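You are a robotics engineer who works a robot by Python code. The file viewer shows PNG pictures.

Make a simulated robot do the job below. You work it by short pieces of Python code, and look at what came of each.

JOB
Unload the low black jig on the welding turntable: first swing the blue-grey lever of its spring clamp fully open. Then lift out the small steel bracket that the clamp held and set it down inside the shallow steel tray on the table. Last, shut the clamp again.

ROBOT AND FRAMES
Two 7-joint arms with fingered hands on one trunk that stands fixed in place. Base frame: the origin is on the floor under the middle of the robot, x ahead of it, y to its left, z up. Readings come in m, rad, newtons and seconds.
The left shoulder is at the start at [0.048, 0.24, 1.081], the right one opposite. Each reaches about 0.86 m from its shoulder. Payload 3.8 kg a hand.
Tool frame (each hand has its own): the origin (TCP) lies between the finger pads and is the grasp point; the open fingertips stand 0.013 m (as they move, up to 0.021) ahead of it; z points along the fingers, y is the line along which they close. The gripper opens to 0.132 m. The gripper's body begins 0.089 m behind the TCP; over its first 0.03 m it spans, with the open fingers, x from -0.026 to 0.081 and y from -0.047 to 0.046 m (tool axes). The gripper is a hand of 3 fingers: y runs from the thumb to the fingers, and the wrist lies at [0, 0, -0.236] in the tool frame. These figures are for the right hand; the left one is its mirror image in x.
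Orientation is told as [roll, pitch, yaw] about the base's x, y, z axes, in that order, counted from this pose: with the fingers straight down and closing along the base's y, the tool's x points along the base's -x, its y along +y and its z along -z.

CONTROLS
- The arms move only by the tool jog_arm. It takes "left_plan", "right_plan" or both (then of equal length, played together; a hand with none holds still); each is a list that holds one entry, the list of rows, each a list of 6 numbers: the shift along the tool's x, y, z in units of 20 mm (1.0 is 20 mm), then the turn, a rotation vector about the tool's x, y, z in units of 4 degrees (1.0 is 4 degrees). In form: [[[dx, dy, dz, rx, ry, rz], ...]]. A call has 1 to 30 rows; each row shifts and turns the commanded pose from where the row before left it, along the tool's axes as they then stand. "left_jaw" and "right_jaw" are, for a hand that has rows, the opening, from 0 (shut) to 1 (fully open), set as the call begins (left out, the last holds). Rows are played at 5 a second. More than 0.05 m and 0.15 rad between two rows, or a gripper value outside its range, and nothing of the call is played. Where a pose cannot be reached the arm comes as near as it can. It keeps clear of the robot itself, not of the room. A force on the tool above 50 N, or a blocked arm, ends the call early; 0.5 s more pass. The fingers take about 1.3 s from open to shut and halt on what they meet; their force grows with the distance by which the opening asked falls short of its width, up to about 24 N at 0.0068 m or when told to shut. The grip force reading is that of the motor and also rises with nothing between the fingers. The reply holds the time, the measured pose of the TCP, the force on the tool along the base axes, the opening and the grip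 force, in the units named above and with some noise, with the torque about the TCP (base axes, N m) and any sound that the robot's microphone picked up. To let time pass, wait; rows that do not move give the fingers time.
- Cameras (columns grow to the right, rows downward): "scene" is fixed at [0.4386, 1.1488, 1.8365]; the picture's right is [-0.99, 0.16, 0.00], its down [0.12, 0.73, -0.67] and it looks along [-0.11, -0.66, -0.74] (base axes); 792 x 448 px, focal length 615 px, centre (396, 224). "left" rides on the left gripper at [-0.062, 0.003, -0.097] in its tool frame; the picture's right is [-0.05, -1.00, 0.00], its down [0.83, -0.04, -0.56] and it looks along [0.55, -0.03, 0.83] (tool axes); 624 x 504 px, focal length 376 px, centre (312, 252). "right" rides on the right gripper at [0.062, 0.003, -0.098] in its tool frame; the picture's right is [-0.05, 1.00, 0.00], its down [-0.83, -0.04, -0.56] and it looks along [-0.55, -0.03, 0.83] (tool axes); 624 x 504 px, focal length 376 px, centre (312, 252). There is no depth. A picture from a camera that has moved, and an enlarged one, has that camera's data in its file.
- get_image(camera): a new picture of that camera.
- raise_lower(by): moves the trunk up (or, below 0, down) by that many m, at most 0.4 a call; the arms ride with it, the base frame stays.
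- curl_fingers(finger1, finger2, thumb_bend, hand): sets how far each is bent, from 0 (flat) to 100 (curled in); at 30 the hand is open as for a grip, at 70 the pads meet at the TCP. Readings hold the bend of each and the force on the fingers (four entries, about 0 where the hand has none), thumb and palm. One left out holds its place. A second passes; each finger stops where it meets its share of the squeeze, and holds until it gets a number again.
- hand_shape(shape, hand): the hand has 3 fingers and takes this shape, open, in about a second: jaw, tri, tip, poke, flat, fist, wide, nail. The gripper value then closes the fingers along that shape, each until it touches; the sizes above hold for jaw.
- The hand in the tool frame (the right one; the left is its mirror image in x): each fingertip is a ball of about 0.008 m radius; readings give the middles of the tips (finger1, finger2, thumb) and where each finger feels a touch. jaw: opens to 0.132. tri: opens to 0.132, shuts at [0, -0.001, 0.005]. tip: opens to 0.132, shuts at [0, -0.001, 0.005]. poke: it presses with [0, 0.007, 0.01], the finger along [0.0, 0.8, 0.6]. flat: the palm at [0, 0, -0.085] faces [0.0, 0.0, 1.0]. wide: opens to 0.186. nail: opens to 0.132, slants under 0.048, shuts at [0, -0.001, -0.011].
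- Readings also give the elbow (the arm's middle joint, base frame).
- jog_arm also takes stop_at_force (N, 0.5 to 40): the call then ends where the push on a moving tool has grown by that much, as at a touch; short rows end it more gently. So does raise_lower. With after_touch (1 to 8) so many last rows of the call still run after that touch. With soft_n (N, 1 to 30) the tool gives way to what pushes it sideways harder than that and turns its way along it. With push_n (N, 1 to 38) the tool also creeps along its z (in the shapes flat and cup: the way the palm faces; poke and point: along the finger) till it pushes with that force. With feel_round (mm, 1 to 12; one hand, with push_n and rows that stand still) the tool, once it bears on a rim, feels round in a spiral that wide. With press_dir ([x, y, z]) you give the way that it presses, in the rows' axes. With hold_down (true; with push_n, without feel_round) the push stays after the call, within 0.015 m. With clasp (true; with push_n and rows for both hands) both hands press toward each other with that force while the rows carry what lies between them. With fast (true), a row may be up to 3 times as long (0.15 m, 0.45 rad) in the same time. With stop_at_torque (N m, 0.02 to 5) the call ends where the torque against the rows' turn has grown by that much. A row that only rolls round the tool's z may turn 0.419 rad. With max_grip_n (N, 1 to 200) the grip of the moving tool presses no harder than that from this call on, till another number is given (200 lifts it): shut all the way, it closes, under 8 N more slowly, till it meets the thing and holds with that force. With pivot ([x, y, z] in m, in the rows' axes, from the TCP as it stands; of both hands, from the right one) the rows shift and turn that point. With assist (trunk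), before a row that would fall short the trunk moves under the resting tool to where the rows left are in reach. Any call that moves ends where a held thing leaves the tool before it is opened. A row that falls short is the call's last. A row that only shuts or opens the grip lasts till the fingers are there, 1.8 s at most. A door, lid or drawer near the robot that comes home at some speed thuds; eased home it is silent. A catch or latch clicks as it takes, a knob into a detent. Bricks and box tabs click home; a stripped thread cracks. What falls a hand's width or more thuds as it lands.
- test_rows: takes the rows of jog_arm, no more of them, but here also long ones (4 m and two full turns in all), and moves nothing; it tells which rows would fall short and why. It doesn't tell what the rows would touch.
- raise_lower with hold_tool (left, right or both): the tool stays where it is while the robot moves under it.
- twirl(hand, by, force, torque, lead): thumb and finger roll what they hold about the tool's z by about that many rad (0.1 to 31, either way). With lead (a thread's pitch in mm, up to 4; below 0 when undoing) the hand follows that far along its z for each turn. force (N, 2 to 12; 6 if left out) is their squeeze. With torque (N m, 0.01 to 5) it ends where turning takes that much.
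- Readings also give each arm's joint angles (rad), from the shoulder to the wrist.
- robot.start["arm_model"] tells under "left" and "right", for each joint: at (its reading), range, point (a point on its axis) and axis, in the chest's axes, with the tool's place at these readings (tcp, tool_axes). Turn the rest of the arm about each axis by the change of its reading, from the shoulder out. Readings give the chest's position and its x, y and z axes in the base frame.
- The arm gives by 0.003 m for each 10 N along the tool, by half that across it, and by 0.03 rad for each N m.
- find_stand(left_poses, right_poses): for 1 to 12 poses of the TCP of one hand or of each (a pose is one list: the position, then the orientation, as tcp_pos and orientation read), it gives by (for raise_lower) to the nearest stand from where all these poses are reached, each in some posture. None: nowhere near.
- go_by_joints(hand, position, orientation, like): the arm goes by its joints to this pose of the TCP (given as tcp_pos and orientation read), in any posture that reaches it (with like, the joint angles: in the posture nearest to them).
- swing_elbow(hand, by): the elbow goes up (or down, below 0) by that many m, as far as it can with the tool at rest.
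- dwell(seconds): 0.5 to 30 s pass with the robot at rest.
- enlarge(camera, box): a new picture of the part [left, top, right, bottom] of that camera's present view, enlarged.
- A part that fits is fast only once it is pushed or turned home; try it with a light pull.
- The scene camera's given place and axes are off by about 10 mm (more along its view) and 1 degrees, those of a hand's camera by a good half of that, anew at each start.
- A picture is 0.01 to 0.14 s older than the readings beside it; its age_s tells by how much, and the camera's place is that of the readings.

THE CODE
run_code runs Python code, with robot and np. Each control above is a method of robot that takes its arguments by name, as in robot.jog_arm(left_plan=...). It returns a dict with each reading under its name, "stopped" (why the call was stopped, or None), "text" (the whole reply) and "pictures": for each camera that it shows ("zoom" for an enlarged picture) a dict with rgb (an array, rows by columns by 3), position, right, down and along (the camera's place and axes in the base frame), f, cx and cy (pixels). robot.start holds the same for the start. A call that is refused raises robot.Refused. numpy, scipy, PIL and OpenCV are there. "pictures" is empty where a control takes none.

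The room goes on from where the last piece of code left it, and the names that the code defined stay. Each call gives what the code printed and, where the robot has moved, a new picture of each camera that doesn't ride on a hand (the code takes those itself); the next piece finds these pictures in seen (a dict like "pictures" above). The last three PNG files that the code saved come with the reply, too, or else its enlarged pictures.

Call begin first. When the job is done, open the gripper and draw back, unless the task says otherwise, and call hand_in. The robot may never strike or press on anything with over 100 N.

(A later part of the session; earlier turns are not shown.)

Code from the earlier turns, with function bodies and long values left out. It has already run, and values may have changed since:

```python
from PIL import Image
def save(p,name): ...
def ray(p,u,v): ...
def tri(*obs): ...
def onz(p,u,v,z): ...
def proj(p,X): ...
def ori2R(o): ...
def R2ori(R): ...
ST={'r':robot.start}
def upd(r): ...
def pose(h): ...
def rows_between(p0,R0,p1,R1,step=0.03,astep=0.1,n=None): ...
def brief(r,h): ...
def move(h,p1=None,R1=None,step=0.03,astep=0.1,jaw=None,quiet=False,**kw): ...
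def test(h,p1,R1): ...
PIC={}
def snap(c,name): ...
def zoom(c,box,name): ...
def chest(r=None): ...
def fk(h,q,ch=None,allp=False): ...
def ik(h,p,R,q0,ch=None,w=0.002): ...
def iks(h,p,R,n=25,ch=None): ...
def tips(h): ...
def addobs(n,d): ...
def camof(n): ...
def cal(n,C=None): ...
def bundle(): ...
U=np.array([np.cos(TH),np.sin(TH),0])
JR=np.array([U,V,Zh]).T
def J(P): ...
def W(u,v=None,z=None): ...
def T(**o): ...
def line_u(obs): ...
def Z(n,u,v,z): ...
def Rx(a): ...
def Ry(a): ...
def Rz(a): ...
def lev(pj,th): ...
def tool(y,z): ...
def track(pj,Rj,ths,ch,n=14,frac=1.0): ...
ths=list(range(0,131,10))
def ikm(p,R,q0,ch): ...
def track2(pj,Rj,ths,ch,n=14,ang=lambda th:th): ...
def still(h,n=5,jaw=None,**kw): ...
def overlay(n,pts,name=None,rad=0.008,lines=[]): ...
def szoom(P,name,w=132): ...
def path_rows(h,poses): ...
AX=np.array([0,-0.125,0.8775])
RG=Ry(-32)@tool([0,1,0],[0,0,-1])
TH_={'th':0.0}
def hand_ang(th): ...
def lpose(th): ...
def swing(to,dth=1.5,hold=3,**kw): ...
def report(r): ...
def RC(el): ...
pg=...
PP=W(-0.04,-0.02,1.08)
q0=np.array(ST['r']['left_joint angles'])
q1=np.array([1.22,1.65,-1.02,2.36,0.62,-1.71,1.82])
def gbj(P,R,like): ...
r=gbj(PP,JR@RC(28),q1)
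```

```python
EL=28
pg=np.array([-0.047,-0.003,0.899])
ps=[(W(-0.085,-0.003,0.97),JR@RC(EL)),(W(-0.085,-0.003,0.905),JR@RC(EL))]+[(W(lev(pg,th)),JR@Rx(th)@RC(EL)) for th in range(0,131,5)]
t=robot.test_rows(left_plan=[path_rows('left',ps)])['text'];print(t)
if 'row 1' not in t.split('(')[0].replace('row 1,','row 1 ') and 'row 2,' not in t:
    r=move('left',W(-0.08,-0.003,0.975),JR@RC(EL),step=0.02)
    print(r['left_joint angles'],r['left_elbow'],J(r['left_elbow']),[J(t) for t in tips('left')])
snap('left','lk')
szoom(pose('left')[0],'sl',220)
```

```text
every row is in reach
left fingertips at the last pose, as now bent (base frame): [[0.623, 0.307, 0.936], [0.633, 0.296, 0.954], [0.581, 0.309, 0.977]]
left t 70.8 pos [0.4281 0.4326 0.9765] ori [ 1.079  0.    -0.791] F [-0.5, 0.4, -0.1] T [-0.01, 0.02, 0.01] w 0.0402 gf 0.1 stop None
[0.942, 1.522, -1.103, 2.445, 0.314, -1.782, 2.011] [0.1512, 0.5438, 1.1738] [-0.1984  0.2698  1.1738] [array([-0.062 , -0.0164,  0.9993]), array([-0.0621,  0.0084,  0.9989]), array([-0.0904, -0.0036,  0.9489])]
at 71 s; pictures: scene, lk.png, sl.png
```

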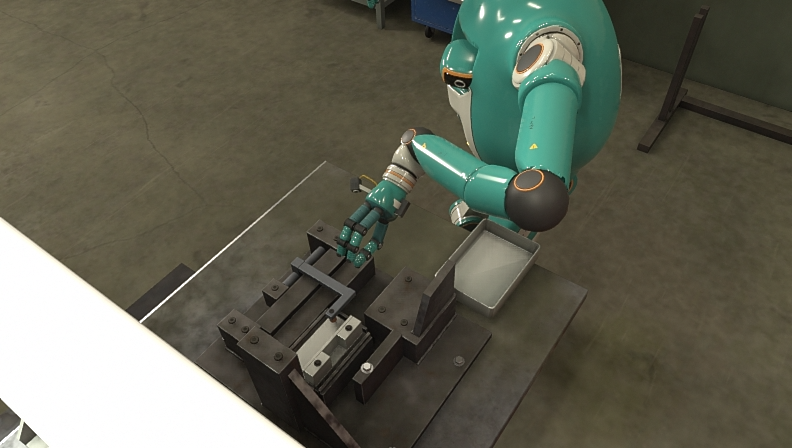

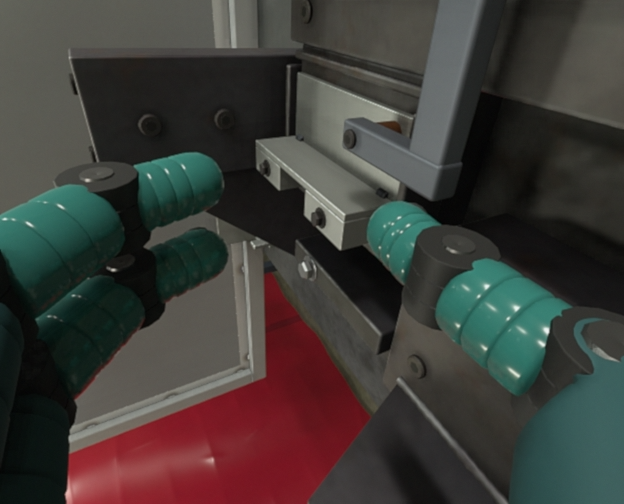

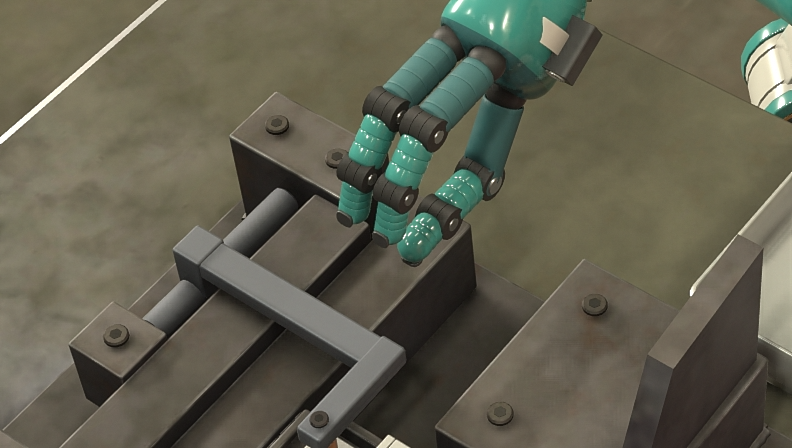

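```python
r=move('left',W(-0.075,-0.003,0.901),JR@RC(EL),step=0.005,stop_at_force=3)
print([J(t) for t in tips('left')],r['left_finger forces'])
snap('left','ll')
if not r['stopped']:
    r=move('left',W(-0.047,-0.003,0.899),JR@RC(EL),step=0.003,stop_at_force=3)
    print([J(t) for t in tips('left')],r['left_finger forces'],r['left_joint angles'])
snap('left','lm')
szoom(pose('left')[0],'sm',160)
```

```text
left t 74.4 pos [0.4298 0.4387 0.9006] ori [ 1.089 -0.001 -0.79 ] F [-0.5, -0.5, -0.2] T [0.0, 0.0, -0.01] w 0.0402 gf 0.0 stop None
[array([-0.0568, -0.0132,  0.9236]), array([-0.0569,  0.0115,  0.9232]), array([-0.0846, -0.0005,  0.8729])] [0.0, 0.0, 0.0, 0.1, 0.0, 0.1]
left t 76.9 pos [0.4517 0.4543 0.8978] ori [ 1.08  -0.001 -0.791] F [-0.3, 0.4, 0.1] T [0.03, 0.01, -0.01] w 0.0402 gf 0.1 stop None
[array([-0.03  , -0.0176,  0.9206]), array([-0.0301,  0.0072,  0.9202]), array([-0.0583, -0.0048,  0.8702])] [0.0, 0.0, 0.0, 0.0, 0.0, 0.0] [0.846, 1.415, -1.199, 2.227, 0.136, -1.632, 2.058]
at 77 s; pictures: scene, ll.png, lm.png, sm.png
```

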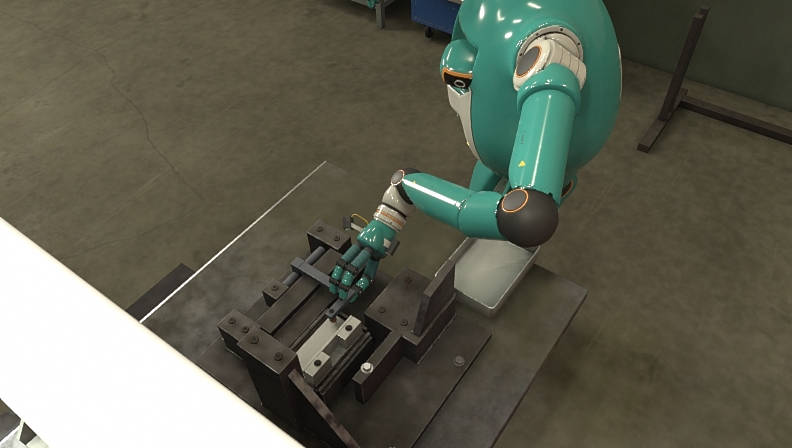

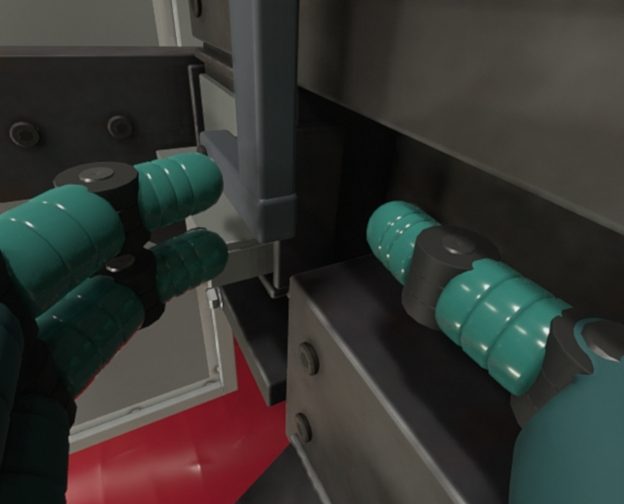

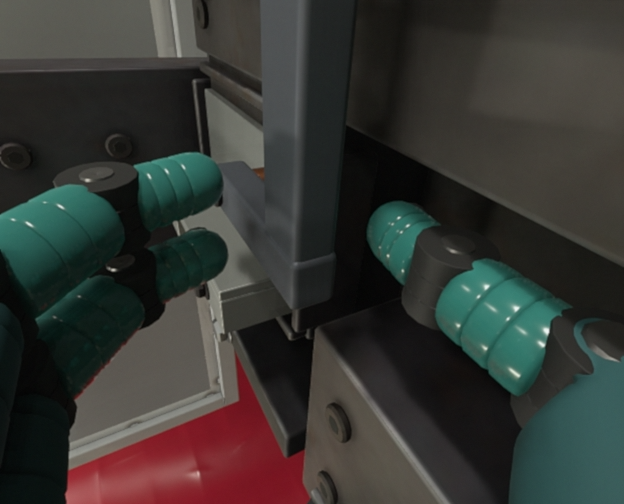

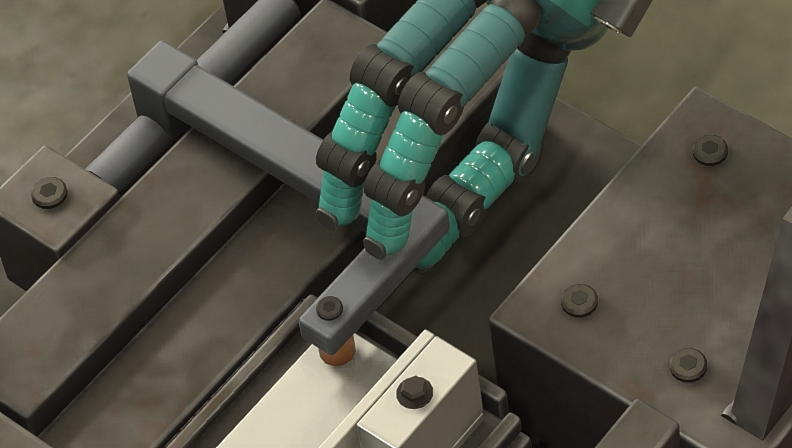

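```python
r=move('left',pose('left')[0]+0.002*U,JR@RC(EL),step=0.002,stop_at_force=3)
r=still('left',7,jaw=0.0)
print(r['left_finger forces'],r.get('left_touch'),r['left_mean force']);print(J(pose('left')[0]),[J(t) for t in tips('left')])
p,R=pose('left');print([J(p+R@np.array(t)) for t in r['left_touch'] if t is not None and not isinstance(t,str)])
snap('left','ln')
szoom(pose('left')[0],'sn',160)
```

```text
left t 77.5 pos [0.4543 0.457  0.8987] ori [ 1.081  0.    -0.791] F [0.4, 0.8, 0.2] T [-0.01, 0.05, -0.02] w 0.0402 gf 0.1 stop None
left t 80.3 pos [0.4547 0.4584 0.8985] ori [ 1.09   0.004 -0.787] F [1.6, 1.0, 0.5] T [0.23, -0.13, 0.05] w 0.0131 gf 24.3 stop None
[9.0, 14.0, 0.0, 0.1, 18.7, 0.1] [[-0.0126, 0.0083, 0.0009], [0.0108, 0.0132, 0.009], [0.0, -0.0072, -0.0029]] [1.19, 0.6, 0.54]
[-0.0428 -0.0044  0.8985] [array([-0.0329, -0.0158,  0.9069]), array([-0.03 ,  0.007,  0.91 ]), array([-0.0458, -0.0043,  0.8862])]
[array([-0.0381, -0.017 ,  0.9054]), array([-0.0287,  0.0064,  0.9061]), array([-0.0487, -0.0044,  0.8935])]
at 80 s; pictures: scene, ln.png, sn.png
```

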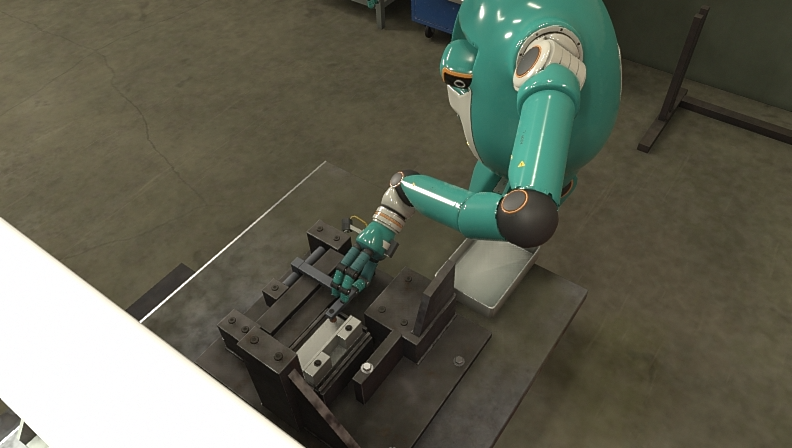

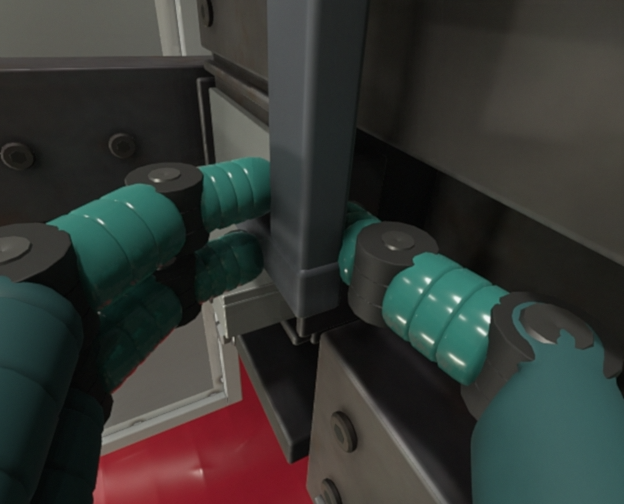

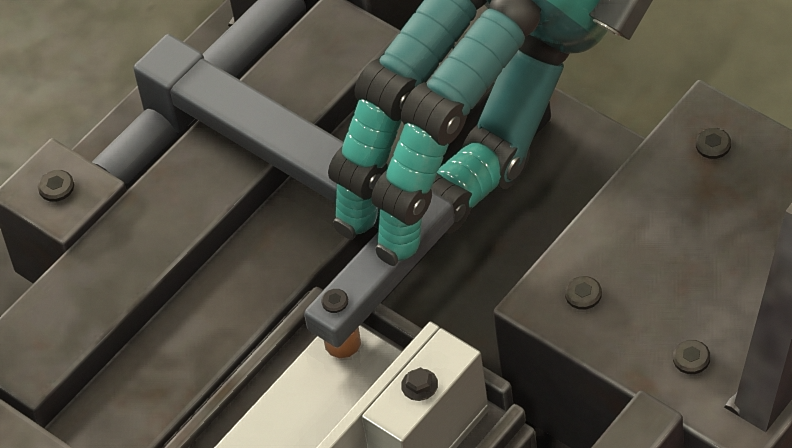

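```python
p,R=pose('left');PG=J(p);RGm=JR.T@R;TH_['th']=0.0
for to in [2,4,7,10]:
    r=swing(to,dth=1.0)
    print('   ',r['left_fingertips'],r.get('left_touch'))
    if r['stopped'] or abs(r['Ft'])>28 or abs(r['Fr'])>15 :break
snap('left','lo')
szoom(pose('left')[0],'so',160)
```

```text
cmd 2.0 th 0.2 r 0.1231 u -0.0425 Ft -7.1 Fr -0.5 Fu 4.0 T [-0.03 -0.21  0.1 ] w 0.0133 [8.8, 10.8, 0.0, 0.0, 23.3, 0.0] None []
    [[-0.0123, 0.0109, 0.0045], [0.0124, 0.0149, 0.005], [0.0005, -0.0135, 0.0025]] [[-0.0121, 0.0077, 0.0006], [0.0093, 0.0119, 0.0105], [-0.0005, -0.0091, -0.0022]]
cmd 4.0 th 0.9 r 0.1229 u -0.0418 Ft -12.8 Fr -1.4 Fu 4.6 T [-0.02 -0.26  0.1 ] w 0.0126 [9.4, 8.9, 0.1, 0.1, 25.6, 0.0] None []
    [[-0.0118, 0.0097, 0.0047], [0.0119, 0.0133, 0.0033], [0.0003, -0.0146, 0.0034]] [[-0.0125, 0.0061, 0.0006], [0.0086, 0.01, 0.0098], [-0.0002, -0.0119, -0.0032]]
cmd 7.0 th 2.2 r 0.1227 u -0.0430 Ft -20.7 Fr -4.9 Fu 4.7 T [-0.09 -0.45  0.14] w 0.0119 [8.0, 7.0, 0.0, 0.0, 31.2, 0.0] None []
    [[-0.0121, 0.0087, 0.0038], [0.0115, 0.0096, 0.0039], [0.0003, -0.0171, 0.0039]] [[-0.0125, 0.0044, 0.0019], [0.0078, 0.0063, 0.0116], [0.0013, -0.0161, -0.0052]]
cmd 10.0 th 3.3 r 0.1216 u -0.0421 Ft -27.2 Fr -4.9 Fu 5.4 T [-0.15 -0.64  0.07] w 0.012 [6.8, 5.6, 0.0, 0.0, 36.7, 0.0] None []
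    [[-0.0123, 0.0084, 0.0043], [0.0124, 0.0061, 0.0017], [-0.0001, -0.0199, 0.0051]] [[-0.0125, 0.0033, 0.0034], [0.0072, 0.0031, 0.0101], [0.0018, -0.0198, -0.0077]]
at 85 s; pictures: scene, lo.png, so.png
```

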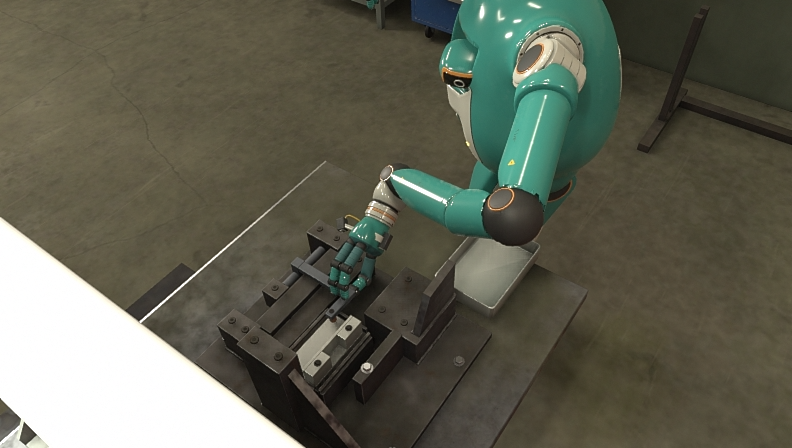

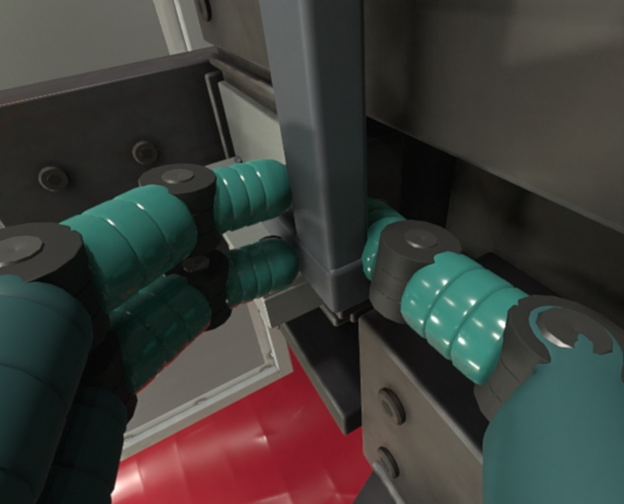

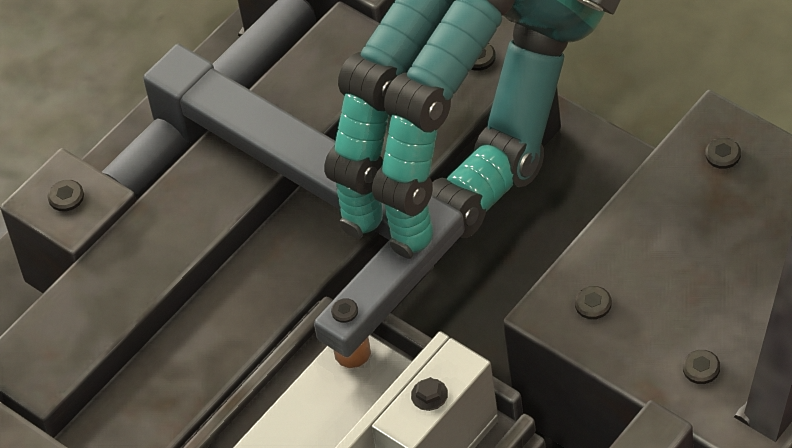

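```python
r=swing(0,dth=1.0)
for p_,o_ in [([0.56,0.08,1.02],[0,0,1.75]),([0.54,0.12,1.00],[0,0,1.6]),([0.52,0.10,0.98],[0.35,0,1.6]),([0.52,0.12,0.98],[0,-0.4,1.6])]:
    print(p_,o_);test('right',p_,o_)
```

```text
cmd 0.0 th 2.1 r 0.1221 u -0.0437 Ft 7.0 Fr 2.1 Fu 2.4 T [ 0.19 -0.6  -0.02] w 0.0119 [10.7, 21.7, 0.0, 0.0, 23.0, 0.0] None []
[0.56, 0.08, 1.02] [0, 0, 1.75]
every row is in reach
right fingertips at the last pose, as now bent (base frame): [[0.49, 0.056, 1.016], [0.486, 0.079, 1.016], [0.635, 0.094, 1.016]]
[0.54, 0.12, 1.0] [0, 0, 1.6]
every row is in reach
right fingertips at the last pose, as now bent (base frame): [[0.468, 0.107, 0.996], [0.467, 0.131, 0.996], [0.616, 0.123, 0.996]]
[0.52, 0.1, 0.98] [0.35, 0, 1.6]
right hand would fall short: row 8 (row 8: the arm is stretched; short by 0.038 m and 0.07 rad; no clear posture reaches the last pose from here; it does with the tool turned by [0.017, -0.524, 0.0] rad about the base axes; with assist the robot looks for a place from which the rows are in reach)
right fingertips at the last pose, as now bent (base frame): [[0.45, 0.087, 1.001], [0.449, 0.111, 1.001], [0.59, 0.102, 0.951]]
[0.52, 0.12, 0.98] [0, -0.4, 1.6]
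every row is in reach
right fingertips at the last pose, as now bent (base frame): [[0.447, 0.11, 0.971], [0.447, 0.132, 0.981], [0.596, 0.124, 0.977]]
at 88 s; pictures: scene
```

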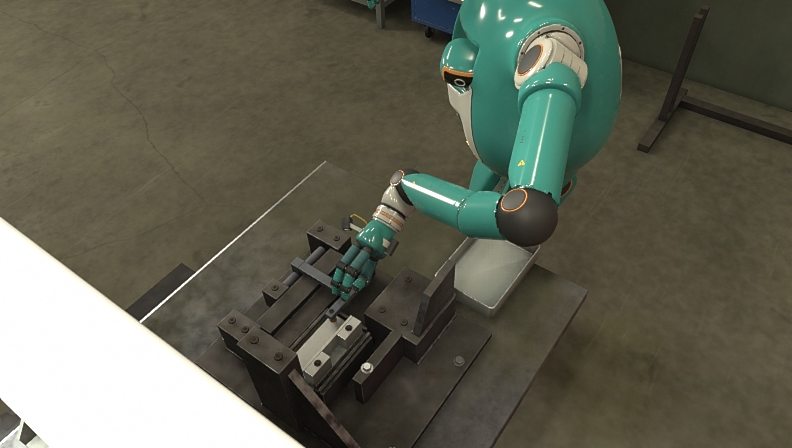

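```python
t=test('right',[0.61,0.10,0.98],[0,-0.3,1.8])
if 'every row' in t['text']: move('right',[0.61,0.10,0.98],[0,-0.3,1.8])
else: move('right',[0.56,0.08,1.0],[0,-0.2,1.7])
p=snap('right','rd')
c=proj(cal('rd'),W(-0.05,-0.10,0.88));print(c)
zoom('right',[int(c[0]-110),int(max(0,min(c[1]-89,504-178))),int(c[0]+110),int(max(0,min(c[1]-89,504-178)))+178],'rdz')
Image.fromarray(PIC['rdz']['rgb'][::-1,::-1].astype(np.uint8)).save('rdz.png')
brief(ST['r'],'left')
```

```text
right hand would fall short: row 9 (row 9: the arm is stretched; short by 0.032 m and 0.052 rad; the last pose is in reach with the trunk moved by -0.05 m; with assist the robot looks for a place from which the rows are in reach)
right fingertips at the last pose, as now bent (base frame): [[0.541, 0.074, 0.972], [0.536, 0.096, 0.979], [0.684, 0.118, 0.977]]
right t 91.0 pos [0.5605 0.0817 1.001 ] ori [ 0.005 -0.202  1.701] F [0.4, -0.4, -0.8] T [0.01, 0.01, -0.03] w 0.1322 gf 0.0 stop None
[327.0424 365.2588]
left t 91.0 pos [0.4548 0.4571 0.903 ] ori [ 1.1    0.008 -0.79 ] F [1.6, 2.9, 4.4] T [0.45, -0.23, 0.0] w 0.012 gf 23.9 stop None
at 91 s; pictures: scene, rd.png, rdz.png
```

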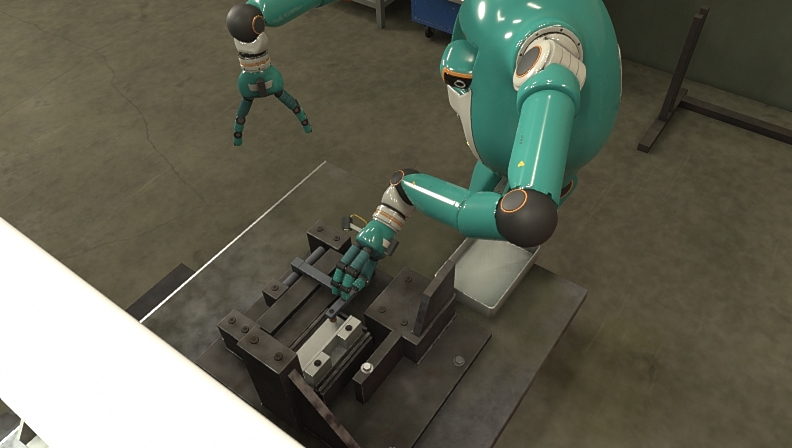

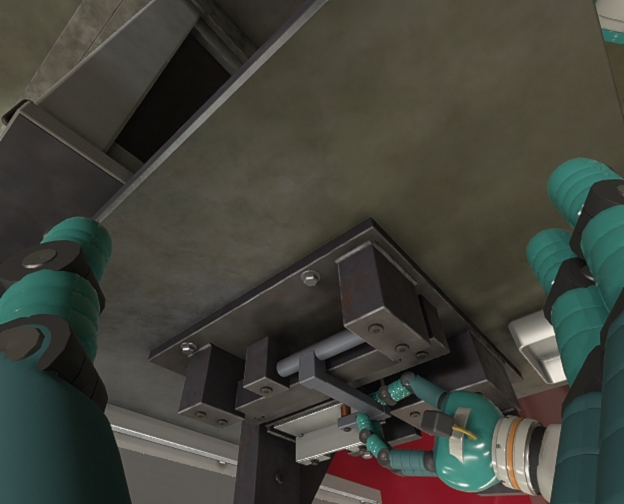

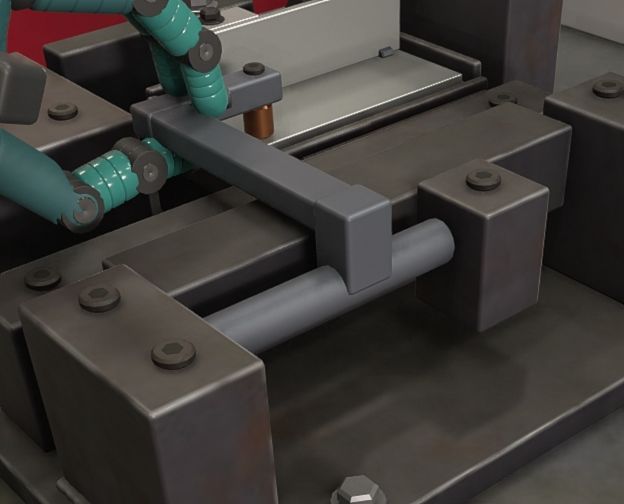

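```python
move('right',[0.50,-0.05,1.04],[0,-0.3,1.55])
r=still('left',6,jaw=0.3)
print(J(pose('left')[0]),[J(t) for t in tips('left')])
r=move('left',W(-0.037,-0.003,0.8975),JR@RC(EL),step=0.002,stop_at_force=3)
print(J(pose('left')[0]),[J(t) for t in tips('left')])
r=still('left',7,jaw=0.0)
def touches(r):
    p,R=pose('left');return [J(p+R@np.array(t)) if (t is not None and not isinstance(t,str)) else None for t in r.get('left_touch',[])]
print(r['left_finger forces'],r['left_fingertips'],r.get('left_touch'),r['left_mean force']);print(J(pose('left')[0]),[J(t) for t in tips('left')],touches(r))
snap('left','lp')
def rzoom(P,name,w=160):
    p=robot.get_image(camera='right')['pictures']['right'];p['tool']=pose('right');PIC['rtmp']=p
    c=proj(cal('rtmp'),P);h=w*504/624
    x0=min(max(c[0]-w/2,0),624-w);y0=min(max(c[1]-h/2,0),504-h)
    zoom('right',[int(x0),int(y0),int(x0+w),int(y0+h)],name)
    Image.fromarray(PIC[name]['rgb'][::-1,::-1].astype(np.uint8)).save(name+'.png')
rzoom(W(-0.05,-0.03,0.9),'re',120)
```

```text
right t 92.7 pos [ 0.4991 -0.0509  1.0387] ori [-0.009 -0.299  1.546] F [-0.7, 0.0, -0.2] T [0.02, -0.02, 0.02] w 0.1322 gf 0.0 stop None
left t 95.4 pos [0.4549 0.4573 0.9031] ori [ 1.1    0.006 -0.79 ] F [-0.1, 1.0, 0.0] T [0.0, -0.01, -0.02] w 0.0383 gf 0.0 stop None
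[-0.0434 -0.0053  0.9031] [array([-0.0273, -0.0173,  0.9252]), array([-0.027 ,  0.0065,  0.9254]), array([-0.0529, -0.0049,  0.8742])]
left t 96.9 pos [0.4566 0.4644 0.8936] ori [ 1.066  0.    -0.789] F [-0.5, -0.5, -0.2] T [0.0, -0.02, 0.01] w 0.0383 gf 0.0 stop None
[-0.0372 -0.0015  0.8936] [array([-0.0203, -0.0133,  0.9152]), array([-0.0201,  0.0105,  0.9152]), array([-0.0477, -0.0012,  0.865 ])]
left t 100.1 pos [0.4583 0.4639 0.8932] ori [ 1.07   0.003 -0.786] F [3.7, 1.0, 1.2] T [0.22, -0.1, 0.08] w 0.0085 gf 24.0 stop None
[8.6, 12.2, 0.0, 0.0, 20.0, 0.0] [[-0.0122, 0.0039, 0.0035], [0.0117, 0.023, 0.0037], [-0.0003, -0.0059, 0.004]] [[-0.0109, 0.0086, -0.0063], [0.0105, 0.0191, 0.0082], [0.0001, -0.0003, -0.0003]] [1.09, 0.61, 0.2]
[-0.0363 -0.003   0.8932] [array([-0.0313, -0.0152,  0.8949]), array([-0.0221,  0.0087,  0.9116]), array([-0.0357, -0.0033,  0.8861])] [array([-0.0377, -0.014 ,  0.9037]), array([-0.02  ,  0.0075,  0.906 ]), array([-0.0367, -0.0029,  0.8931])]
at 100 s; pictures: scene, lp.png, re.png
```

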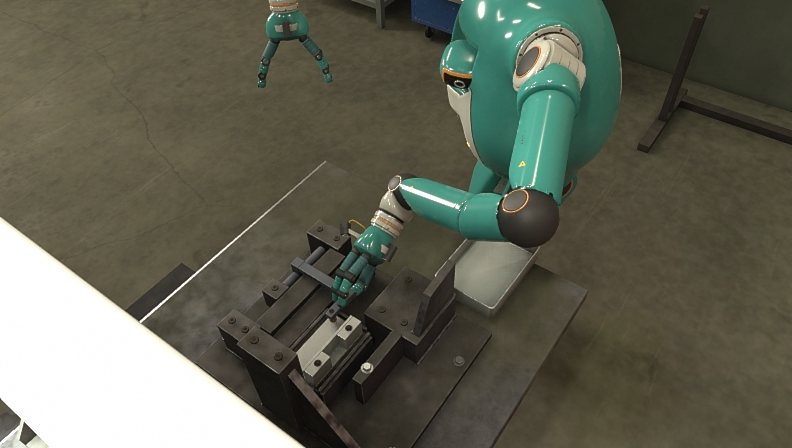

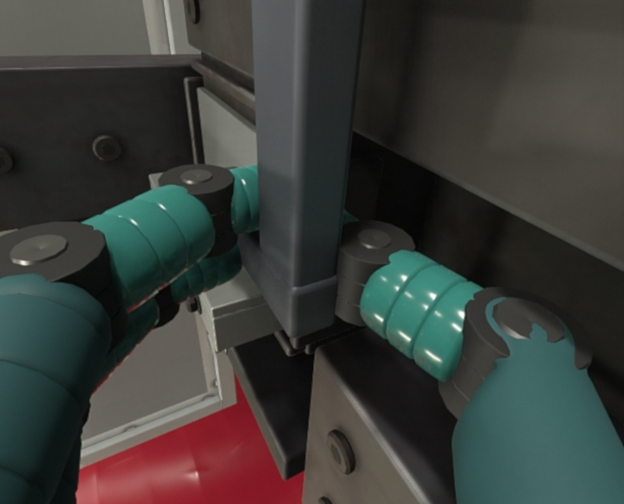

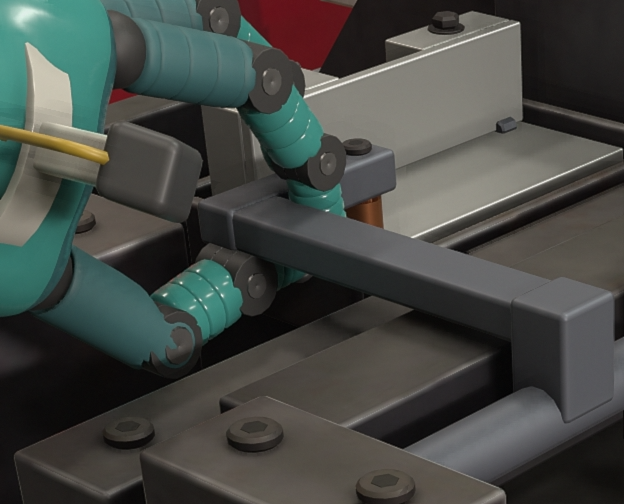

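```python
p,R=pose('left');PG=J(p);RGm=JR.T@R;TH_['th']=0.0;TH_['d']=0.0
def lpose2(th,d):
    dd=PG-AX;t=np.array([0,-dd[2],dd[1]]);t/=np.linalg.norm(t)
    return W(lev(PG+t*d,th)),JR@Rx(th)@RGm
def swing2(to,d=None,dth=1.5,dd=0.002,hold=3,**kw):
    a=TH_['th'];d0=TH_['d'];d=d0 if d is None else d
    n=int(max(1,np.ceil(abs(to-a)/dth),np.ceil(abs(d-d0)/dd)));s=np.linspace(0,1,n+1);rows=[]
    for s0,s1 in zip(s[:-1],s[1:]): rows+=rows_between(*lpose2(a+(to-a)*s0,d0+(d-d0)*s0),*lpose2(a+(to-a)*s1,d0+(d-d0)*s1),n=1)
    rows+=[[0.]*6]*hold
    r=upd(robot.jog_arm(left_plan=[rows],**kw));TH_['th']=to;TH_['d']=d
    r=report(r);print('     d',round(d,4),'tips',[J(t).round(4).tolist() for t in tips('left')][1:],r['left_fingertips'][2])
    return r
prev=0
for d in [0.008,0.014,0.019,0.023,0.027,0.031]:
    r=swing2(0,d)
    if r['stopped'] or abs(r['Ft'])>37 or abs(r['Ft'])<prev+1.5:break
    prev=abs(r['Ft'])
snap('left','lq')
rzoom(W(-0.05,-0.03,0.9),'rf',120)
```

```text
cmd 0.0 th -0.1 r 0.1238 u -0.0361 Ft -12.6 Fr -3.9 Fu 5.0 T [ 0.02 -0.3   0.06] w 0.0072 [8.8, 8.7, 0.1, 0.0, 27.3, 0.0] None []
     d 0.008 tips [[-0.0232, 0.0102, 0.9095], [-0.0367, -0.0022, 0.8845]] [-0.0001, -0.0079, 0.0037]
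cmd 0.0 th 1.2 r 0.1249 u -0.0354 Ft -22.5 Fr -5.0 Fu 6.1 T [ 0.08 -0.42  0.09] w 0.0069 [10.8, 7.6, 0.0, 0.0, 30.8, 0.1] None []
     d 0.014 tips [[-0.0218, 0.0102, 0.9116], [-0.0364, -0.0015, 0.886]] [-0.0001, -0.0093, 0.0041]
cmd 0.0 th 1.4 r 0.1246 u -0.0359 Ft -29.7 Fr -7.4 Fu 6.8 T [ 0.09 -0.52  0.15] w 0.0065 [12.2, 6.8, 0.0, 0.0, 33.6, 0.1] None []
     d 0.019 tips [[-0.0236, 0.0095, 0.9105], [-0.0379, -0.0015, 0.8853]] [0.0002, -0.0106, 0.0037]
cmd 0.0 th 2.2 r 0.1246 u -0.0361 Ft -34.6 Fr -8.6 Fu 7.8 T [ 0.08 -0.66  0.15] w 0.0065 [11.6, 6.0, 0.1, 0.0, 37.1, 0.0] None []
     d 0.023 tips [[-0.0253, 0.01, 0.9115], [-0.0382, -0.0021, 0.8841]] [-0.0001, -0.0134, 0.005]
cmd 0.0 th 2.6 r 0.1251 u -0.0355 Ft -38.1 Fr -9.6 Fu 8.5 T [ 0.05 -0.81  0.19] w 0.0064 [10.9, 5.1, 0.1, 0.0, 40.4, 0.1] None []
     d 0.027 tips [[-0.0261, 0.0103, 0.9101], [-0.0384, -0.0016, 0.8842]] [-0.0001, -0.0144, 0.0047]
at 106 s; pictures: scene, lq.png, rf.png
```

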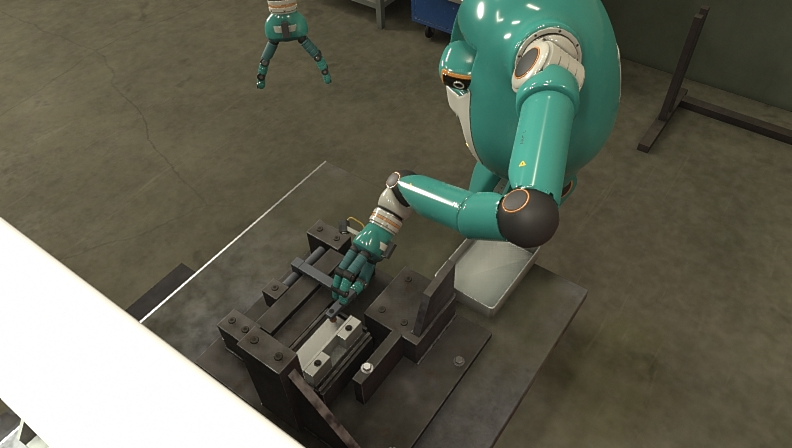

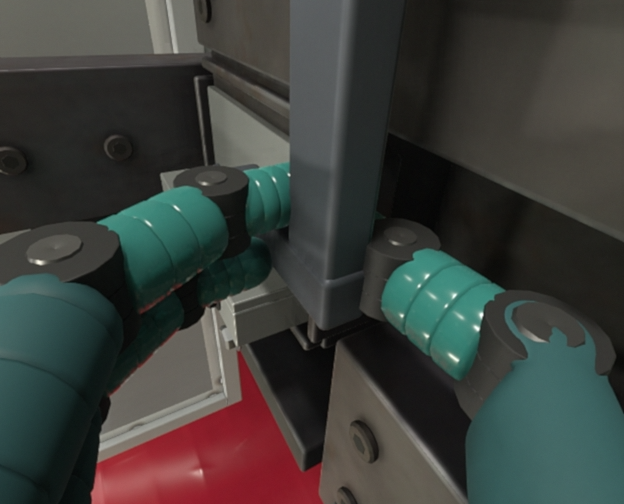

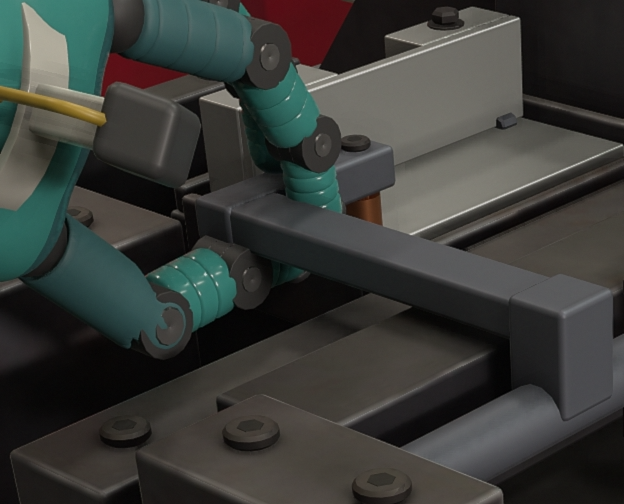

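```python
r=swing2(0,0.004)
def shift(vj,n=None,hold=3,step=0.002,**kw):
    p,R=pose('left');vj=np.array(vj,float)
    n=n or int(max(1,np.ceil(np.linalg.norm(vj)/step)))
    rows=[[float(x) for x in (R.T@JR@vj/n/0.02)]+[0.,0.,0.]]*n+[[0.]*6]*hold
    r=upd(robot.jog_arm(left_plan=[rows],**kw))
    print('J',J(r['left_tcp_pos']),'F',JR.T@np.array(r.get('left_mean force',r['left_ft_force'])),'T',JR.T@np.array(r['left_ft_torque']),r['left_finger forces'],'w',r['left_grip_width'],r['stopped'],[l for l in r['text'].split('\n') if 'reach' in l or 'sound' in l or 'hear' in l or 'micro' in l])
    return r
shift([0.003,0,0]);shift([0.003,0,0])
rzoom(W(-0.05,-0.03,0.9),'rg',120)
shift([-0.006,0,0]);shift([-0.003,0,0])
rzoom(W(-0.05,-0.03,0.9),'rh',120)
shift([0.003,0,0]);
```

```text
cmd 0.0 th 1.3 r 0.1239 u -0.0382 Ft -1.2 Fr -2.2 Fu 2.3 T [ 0.1  -0.47  0.17] w 0.0075 [10.1, 17.0, 0.0, 0.1, 24.0, 0.1] None []
     d 0.004 tips [[-0.0258, 0.01, 0.9117], [-0.0392, -0.0019, 0.8867]] [0.0006, -0.0088, 0.0036]
J [-0.0381 -0.0025  0.8962] F [ 0.3019 -0.946  -1.4   ] T [ 0.1086 -0.4873  0.16  ] [9.9, 17.5, 0.0, 0.0, 24.7, 0.0] w 0.0076 None []
J [-0.0377 -0.0025  0.8963] F [-5.6383  0.4867 -2.37  ] T [ 0.1161 -0.5651  0.22  ] [9.2, 18.3, 0.1, 0.1, 25.8, 0.0] w 0.0077 None []
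J [-0.0381 -0.0025  0.8963] F [ 4.4965 -2.5504 -6.38  ] T [ 0.1014 -0.4662  0.15  ] [11.3, 14.5, 0.1, 0.0, 25.6, 0.1] w 0.0077 None []
J [-0.0384 -0.0025  0.8963] F [10.4961 -3.1836 -7.73  ] T [ 0.1366 -0.4306  0.12  ] [12.2, 13.8, 0.1, 0.0, 25.2, 0.0] w 0.0072 None []
J [-0.0381 -0.0025  0.8963] F [ 4.7436 -2.4854 -4.09  ] T [ 0.1085 -0.4732  0.14  ] [11.0, 15.9, 0.0, 0.0, 24.4, 0.0] w 0.0072 None []
at 115 s; pictures: scene, rg.png, rh.png
```

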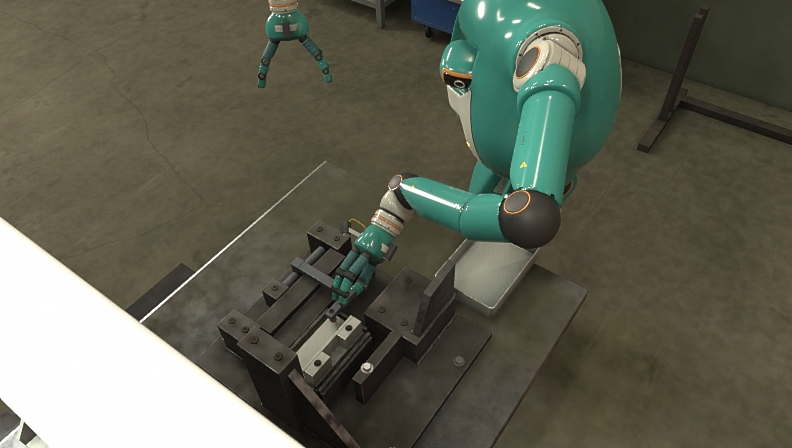

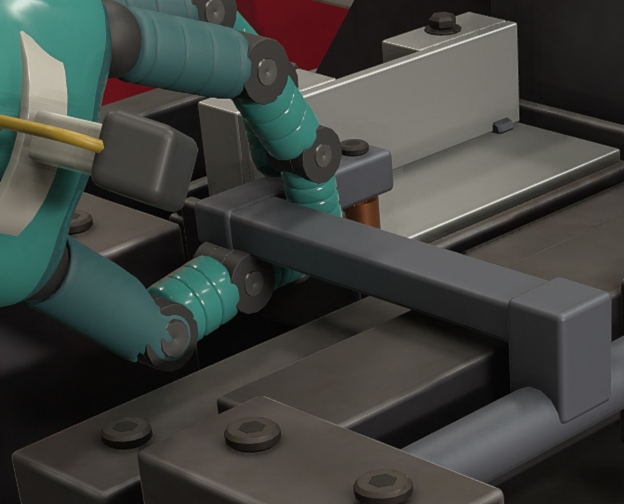

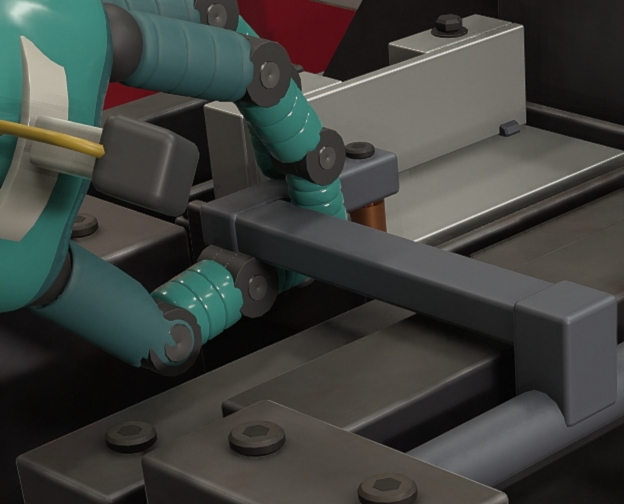

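```python
r=shift([-0.003,0,-0.004])
for i in range(5):
    r=shift([-0.003,0,-0.0005])
    F=JR.T@np.array(r['left_mean force'])
    if F[0]>20 or r['stopped']:break
rzoom(W(-0.05,-0.03,0.9),'rg',120)
snap('left','lr')
```

```text
J [-0.0379 -0.0015  0.8947] F [ 9.0457 -0.3274  0.6   ] T [ 0.0869 -0.3814  0.12  ] [12.8, 16.5, 0.0, 0.0, 21.6, 0.1] w 0.0072 None []
J [-0.0382 -0.0015  0.8947] F [13.7927 -0.748  -1.22  ] T [ 0.115 -0.353  0.15 ] [13.4, 15.5, 0.0, 0.0, 21.4, 0.0] w 0.0072 None []
J [-0.0368 -0.0026  0.8928] F [17.8287 -1.7876 -1.73  ] T [ 0.0937 -0.346   0.12  ] [11.9, 14.7, 0.1, 0.0, 22.8, 0.1] w 0.0077 None []
J [-0.0384 -0.0033  0.8933] F [21.8801 -1.7169 -2.72  ] T [ 0.1145 -0.254   0.14  ] [13.5, 13.3, 0.1, 0.2, 21.2, 0.0] w 0.0075 None []
at 120 s; pictures: scene, rg.png, lr.png
```

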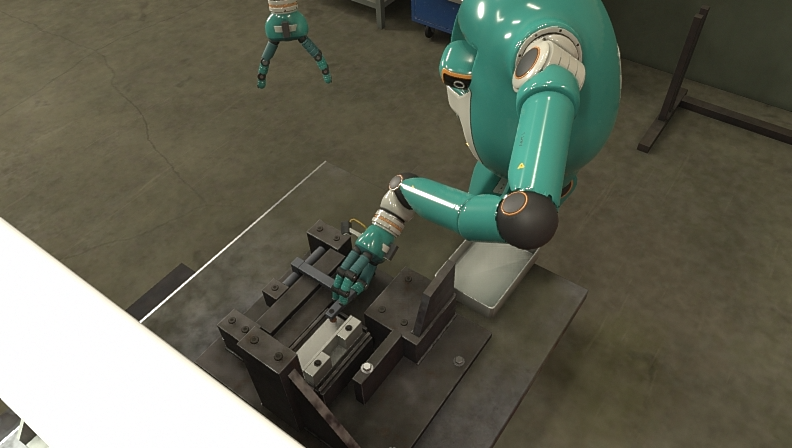

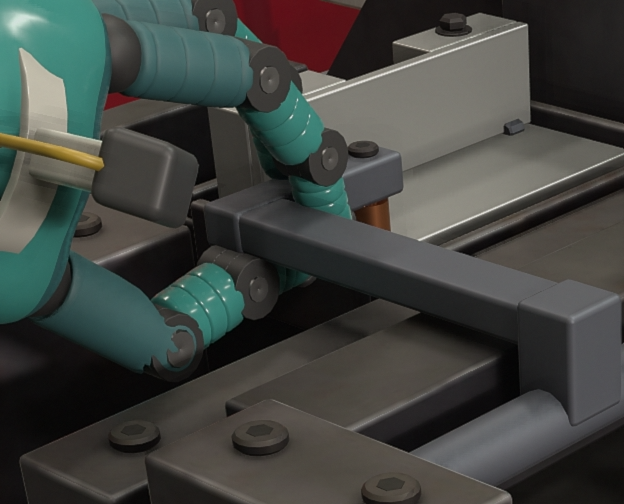

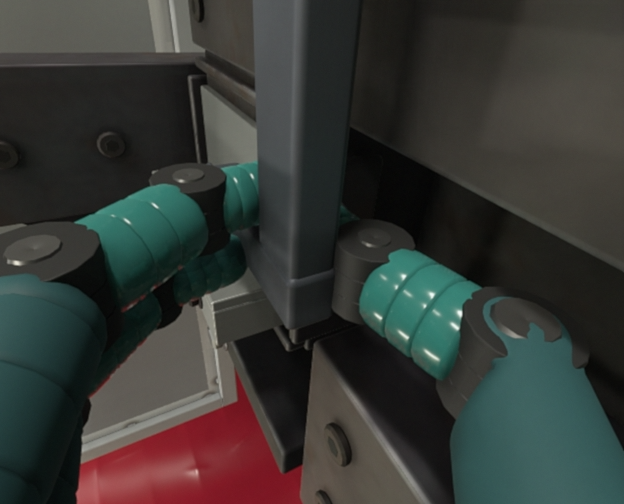

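```python
r=shift([0.015,0,0.001])
for i in range(6):
    r=shift([0.003,0,0.0005])
    F=JR.T@np.array(r['left_mean force'])
    if F[0]<-19 or r['stopped'] or J(r['left_tcp_pos'])[0]>-0.028:break
rzoom(W(-0.05,-0.03,0.9),'rg',120)
snap('left','lr')
print([J(t) for t in tips('left')],touches(r))
```

```text
J [-0.0369 -0.0017  0.8939] F [-2.8062  1.145   1.27  ] T [ 0.1301 -0.5367  0.21  ] [8.9, 19.6, 0.0, 0.0, 23.6, 0.0] w 0.008 None []
J [-0.0363 -0.0018  0.8939] F [-7.9975  2.6947  0.92  ] T [ 0.1158 -0.5085  0.14  ] [8.4, 19.2, 0.0, 0.1, 23.7, 0.0] w 0.0085 None []
J [-0.0363 -0.0021  0.8927] F [-11.3539   2.2458   0.94  ] T [ 0.13   -0.5226  0.17  ] [7.4, 19.6, 0.1, 0.0, 23.4, 0.0] w 0.0098 None []
J [-0.0356 -0.0032  0.8937] F [-13.5966   2.4674  -0.24  ] T [ 0.1373 -0.5579  0.14  ] [5.8, 19.7, 0.0, 0.1, 24.2, 0.0] w 0.0094 None []
J [-0.0327 -0.0026  0.8931] F [-15.6977   2.6473  -0.88  ] T [ 0.1516 -0.6003  0.16  ] [0.0, 20.0, 0.0, 0.1, 24.8, 0.0] w 0.0094 None []
J [-0.0304 -0.0034  0.8928] F [-17.0323   2.2938  -0.18  ] T [ 0.1376 -0.6145  0.06  ] [0.0, 20.4, 0.0, 0.0, 24.6, 0.0] w 0.0094 None []
J [-0.0279 -0.0035  0.8928] F [-17.3465   1.5355  -0.37  ] T [ 0.1871 -0.6213  0.07  ] [0.1, 20.1, 0.0, 0.0, 24.3, 0.1] w 0.0094 None []
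[array([-0.0277, -0.0152,  0.8916]), array([-0.0158,  0.0087,  0.9102]), array([-0.0284, -0.003 ,  0.8853])] [None, array([-0.0106,  0.0057,  0.9048]), array([-0.029 , -0.0045,  0.8914])]
at 129 s; pictures: scene, rg.png, lr.png
```

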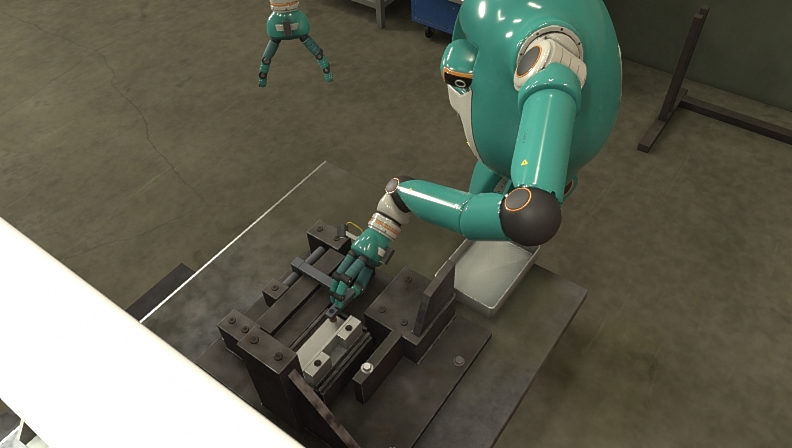

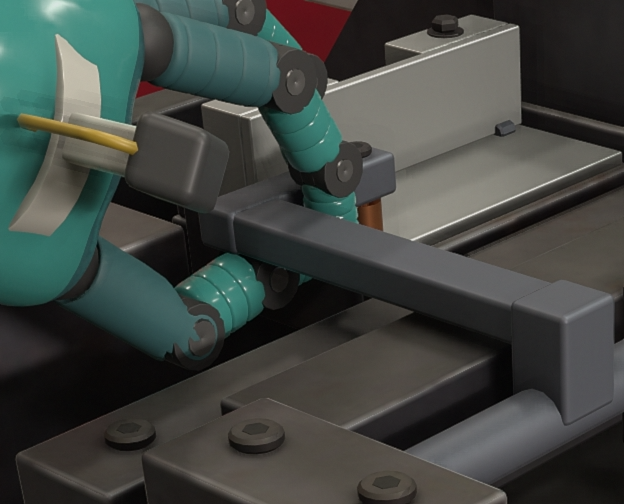

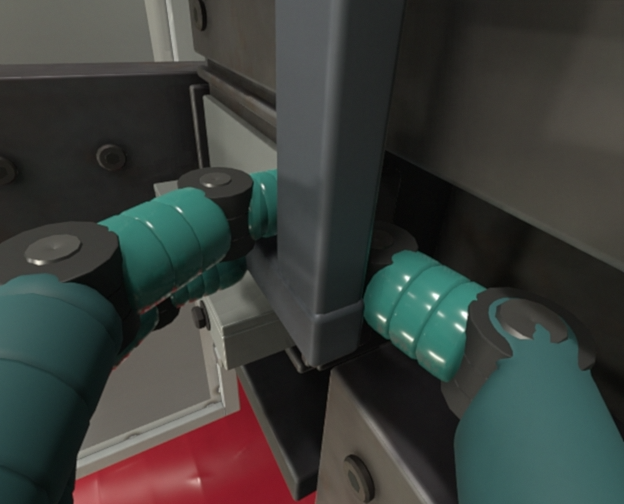

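```python
r=shift([-0.010,0,0])
r=still('left',6,jaw=0.3)
r=move('left',W(-0.034,-0.002,0.897),JR@RC(EL),step=0.002,stop_at_force=3)
print(J(pose('left')[0]),[J(t) for t in tips('left')])
r=still('left',7,jaw=0.0)
print(r['left_finger forces'],r['left_mean force']);print(J(pose('left')[0]),[J(t) for t in tips('left')],touches(r))
p,R=pose('left');PG=J(p);RGm=JR.T@R
CMD=np.zeros(3);prev=0
for dz in [0.012,0.008,0.005,0.004,0.003,0.003,0.002,0.002]:
    F=JR.T@np.array(r['left_mean force'])
    v=np.array([0.15*dz+F[0]*0.0003,-0.15*dz+(F[1]-0.12*abs(F[2]))*0.0003,dz]);CMD+=v
    r=shift(v);F=JR.T@np.array(r['left_mean force']);print('   ',CMD,J(tips('left')[1]),J(tips('left')[2]))
    if r['stopped'] or np.linalg.norm(F)>44.5 or np.linalg.norm(F)<prev+0.5:break
    prev=np.linalg.norm(F)
rzoom(W(-0.05,-0.03,0.9),'rg',120)
snap('left','lr')
```

```text
J [-0.0293 -0.0032  0.8927] F [-0.5169 -2.5695 -5.22  ] T [ 0.1505 -0.3881 -0.04  ] [0.0, 14.0, 0.0, 0.0, 23.4, 0.0] w 0.0091 None []
left t 133.6 pos [0.4634 0.4687 0.8924] ori [ 1.083  0.008 -0.796] F [-0.2, -0.1, -0.2] T [-0.01, 0.0, 0.01] w 0.0398 gf 0.2 stop None
left t 134.7 pos [0.4585 0.4682 0.8991] ori [ 1.067 -0.006 -0.788] F [-0.8, -0.3, 0.3] T [0.0, 0.01, -0.04] w 0.0397 gf 0.0 stop None
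[-0.0332 -0.0001  0.8991] [array([-0.0159, -0.0115,  0.9215]), array([-0.0147,  0.012 ,  0.9215]), array([-0.0427, -0.0012,  0.8729])]
left t 137.8 pos [0.4591 0.4675 0.8998] ori [ 1.076 -0.006 -0.786] F [-0.4, 0.9, -0.4] T [0.46, -0.23, 0.0] w 0.011 gf 24.2 stop None
[4.6, 14.0, 0.0, 0.0, 23.0, 0.0] [0.13, -0.14, -0.1]
[-0.0332 -0.001   0.8998] [array([-0.0314, -0.0128,  0.8968]), array([-0.0215,  0.0112,  0.9103]), array([-0.0368, -0.0012,  0.8858])] [array([-0.0374, -0.0118,  0.9037]), array([-0.0188,  0.0089,  0.9052]), array([-0.0587, -0.0017,  0.8923])]
J [-0.0315 -0.0007  0.9029] F [ -0.9064   4.3016 -28.32  ] T [ 0.1385 -0.7842 -0.02  ] [6.5, 7.7, 0.0, 0.1, 33.6, 0.0] w 0.0114 None []
    [ 0.0018 -0.0019  0.012 ] [-0.0229  0.0116  0.9101] [-0.0373 -0.0002  0.8858]
J [-0.0304 -0.001   0.9057] F [ -2.7281   3.7971 -37.53  ] T [ 0.147  -1.0599 -0.07  ] [5.0, 6.3, 0.1, 0.1, 40.9, 0.0] w 0.0128 None []
    [ 0.0027 -0.0028  0.02  ] [-0.0246  0.0115  0.9102] [-0.0379 -0.0013  0.884 ]
J [-0.0308 -0.0021  0.9078] F [ -2.0413   4.9603 -43.43  ] T [ 0.1197 -1.258  -0.1   ] [4.6, 4.4, 0.0, 0.0, 45.7, 0.0] w 0.0134 None []
    [ 0.0027 -0.0038  0.025 ] [-0.0282  0.01    0.9127] [-0.038  -0.0017  0.8856]
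J [-0.03   -0.0028  0.9089] F [ -0.5501   5.1308 -47.75  ] T [ 0.1487 -1.3852 -0.08  ] [4.7, 3.4, 0.0, 0.0, 49.1, 0.0] w 0.0138 None []
    [ 0.0026 -0.0044  0.029 ] [-0.0264  0.0093  0.9121] [-0.0377 -0.002   0.885 ]
at 144 s; pictures: scene, rg.png, lr.png
```

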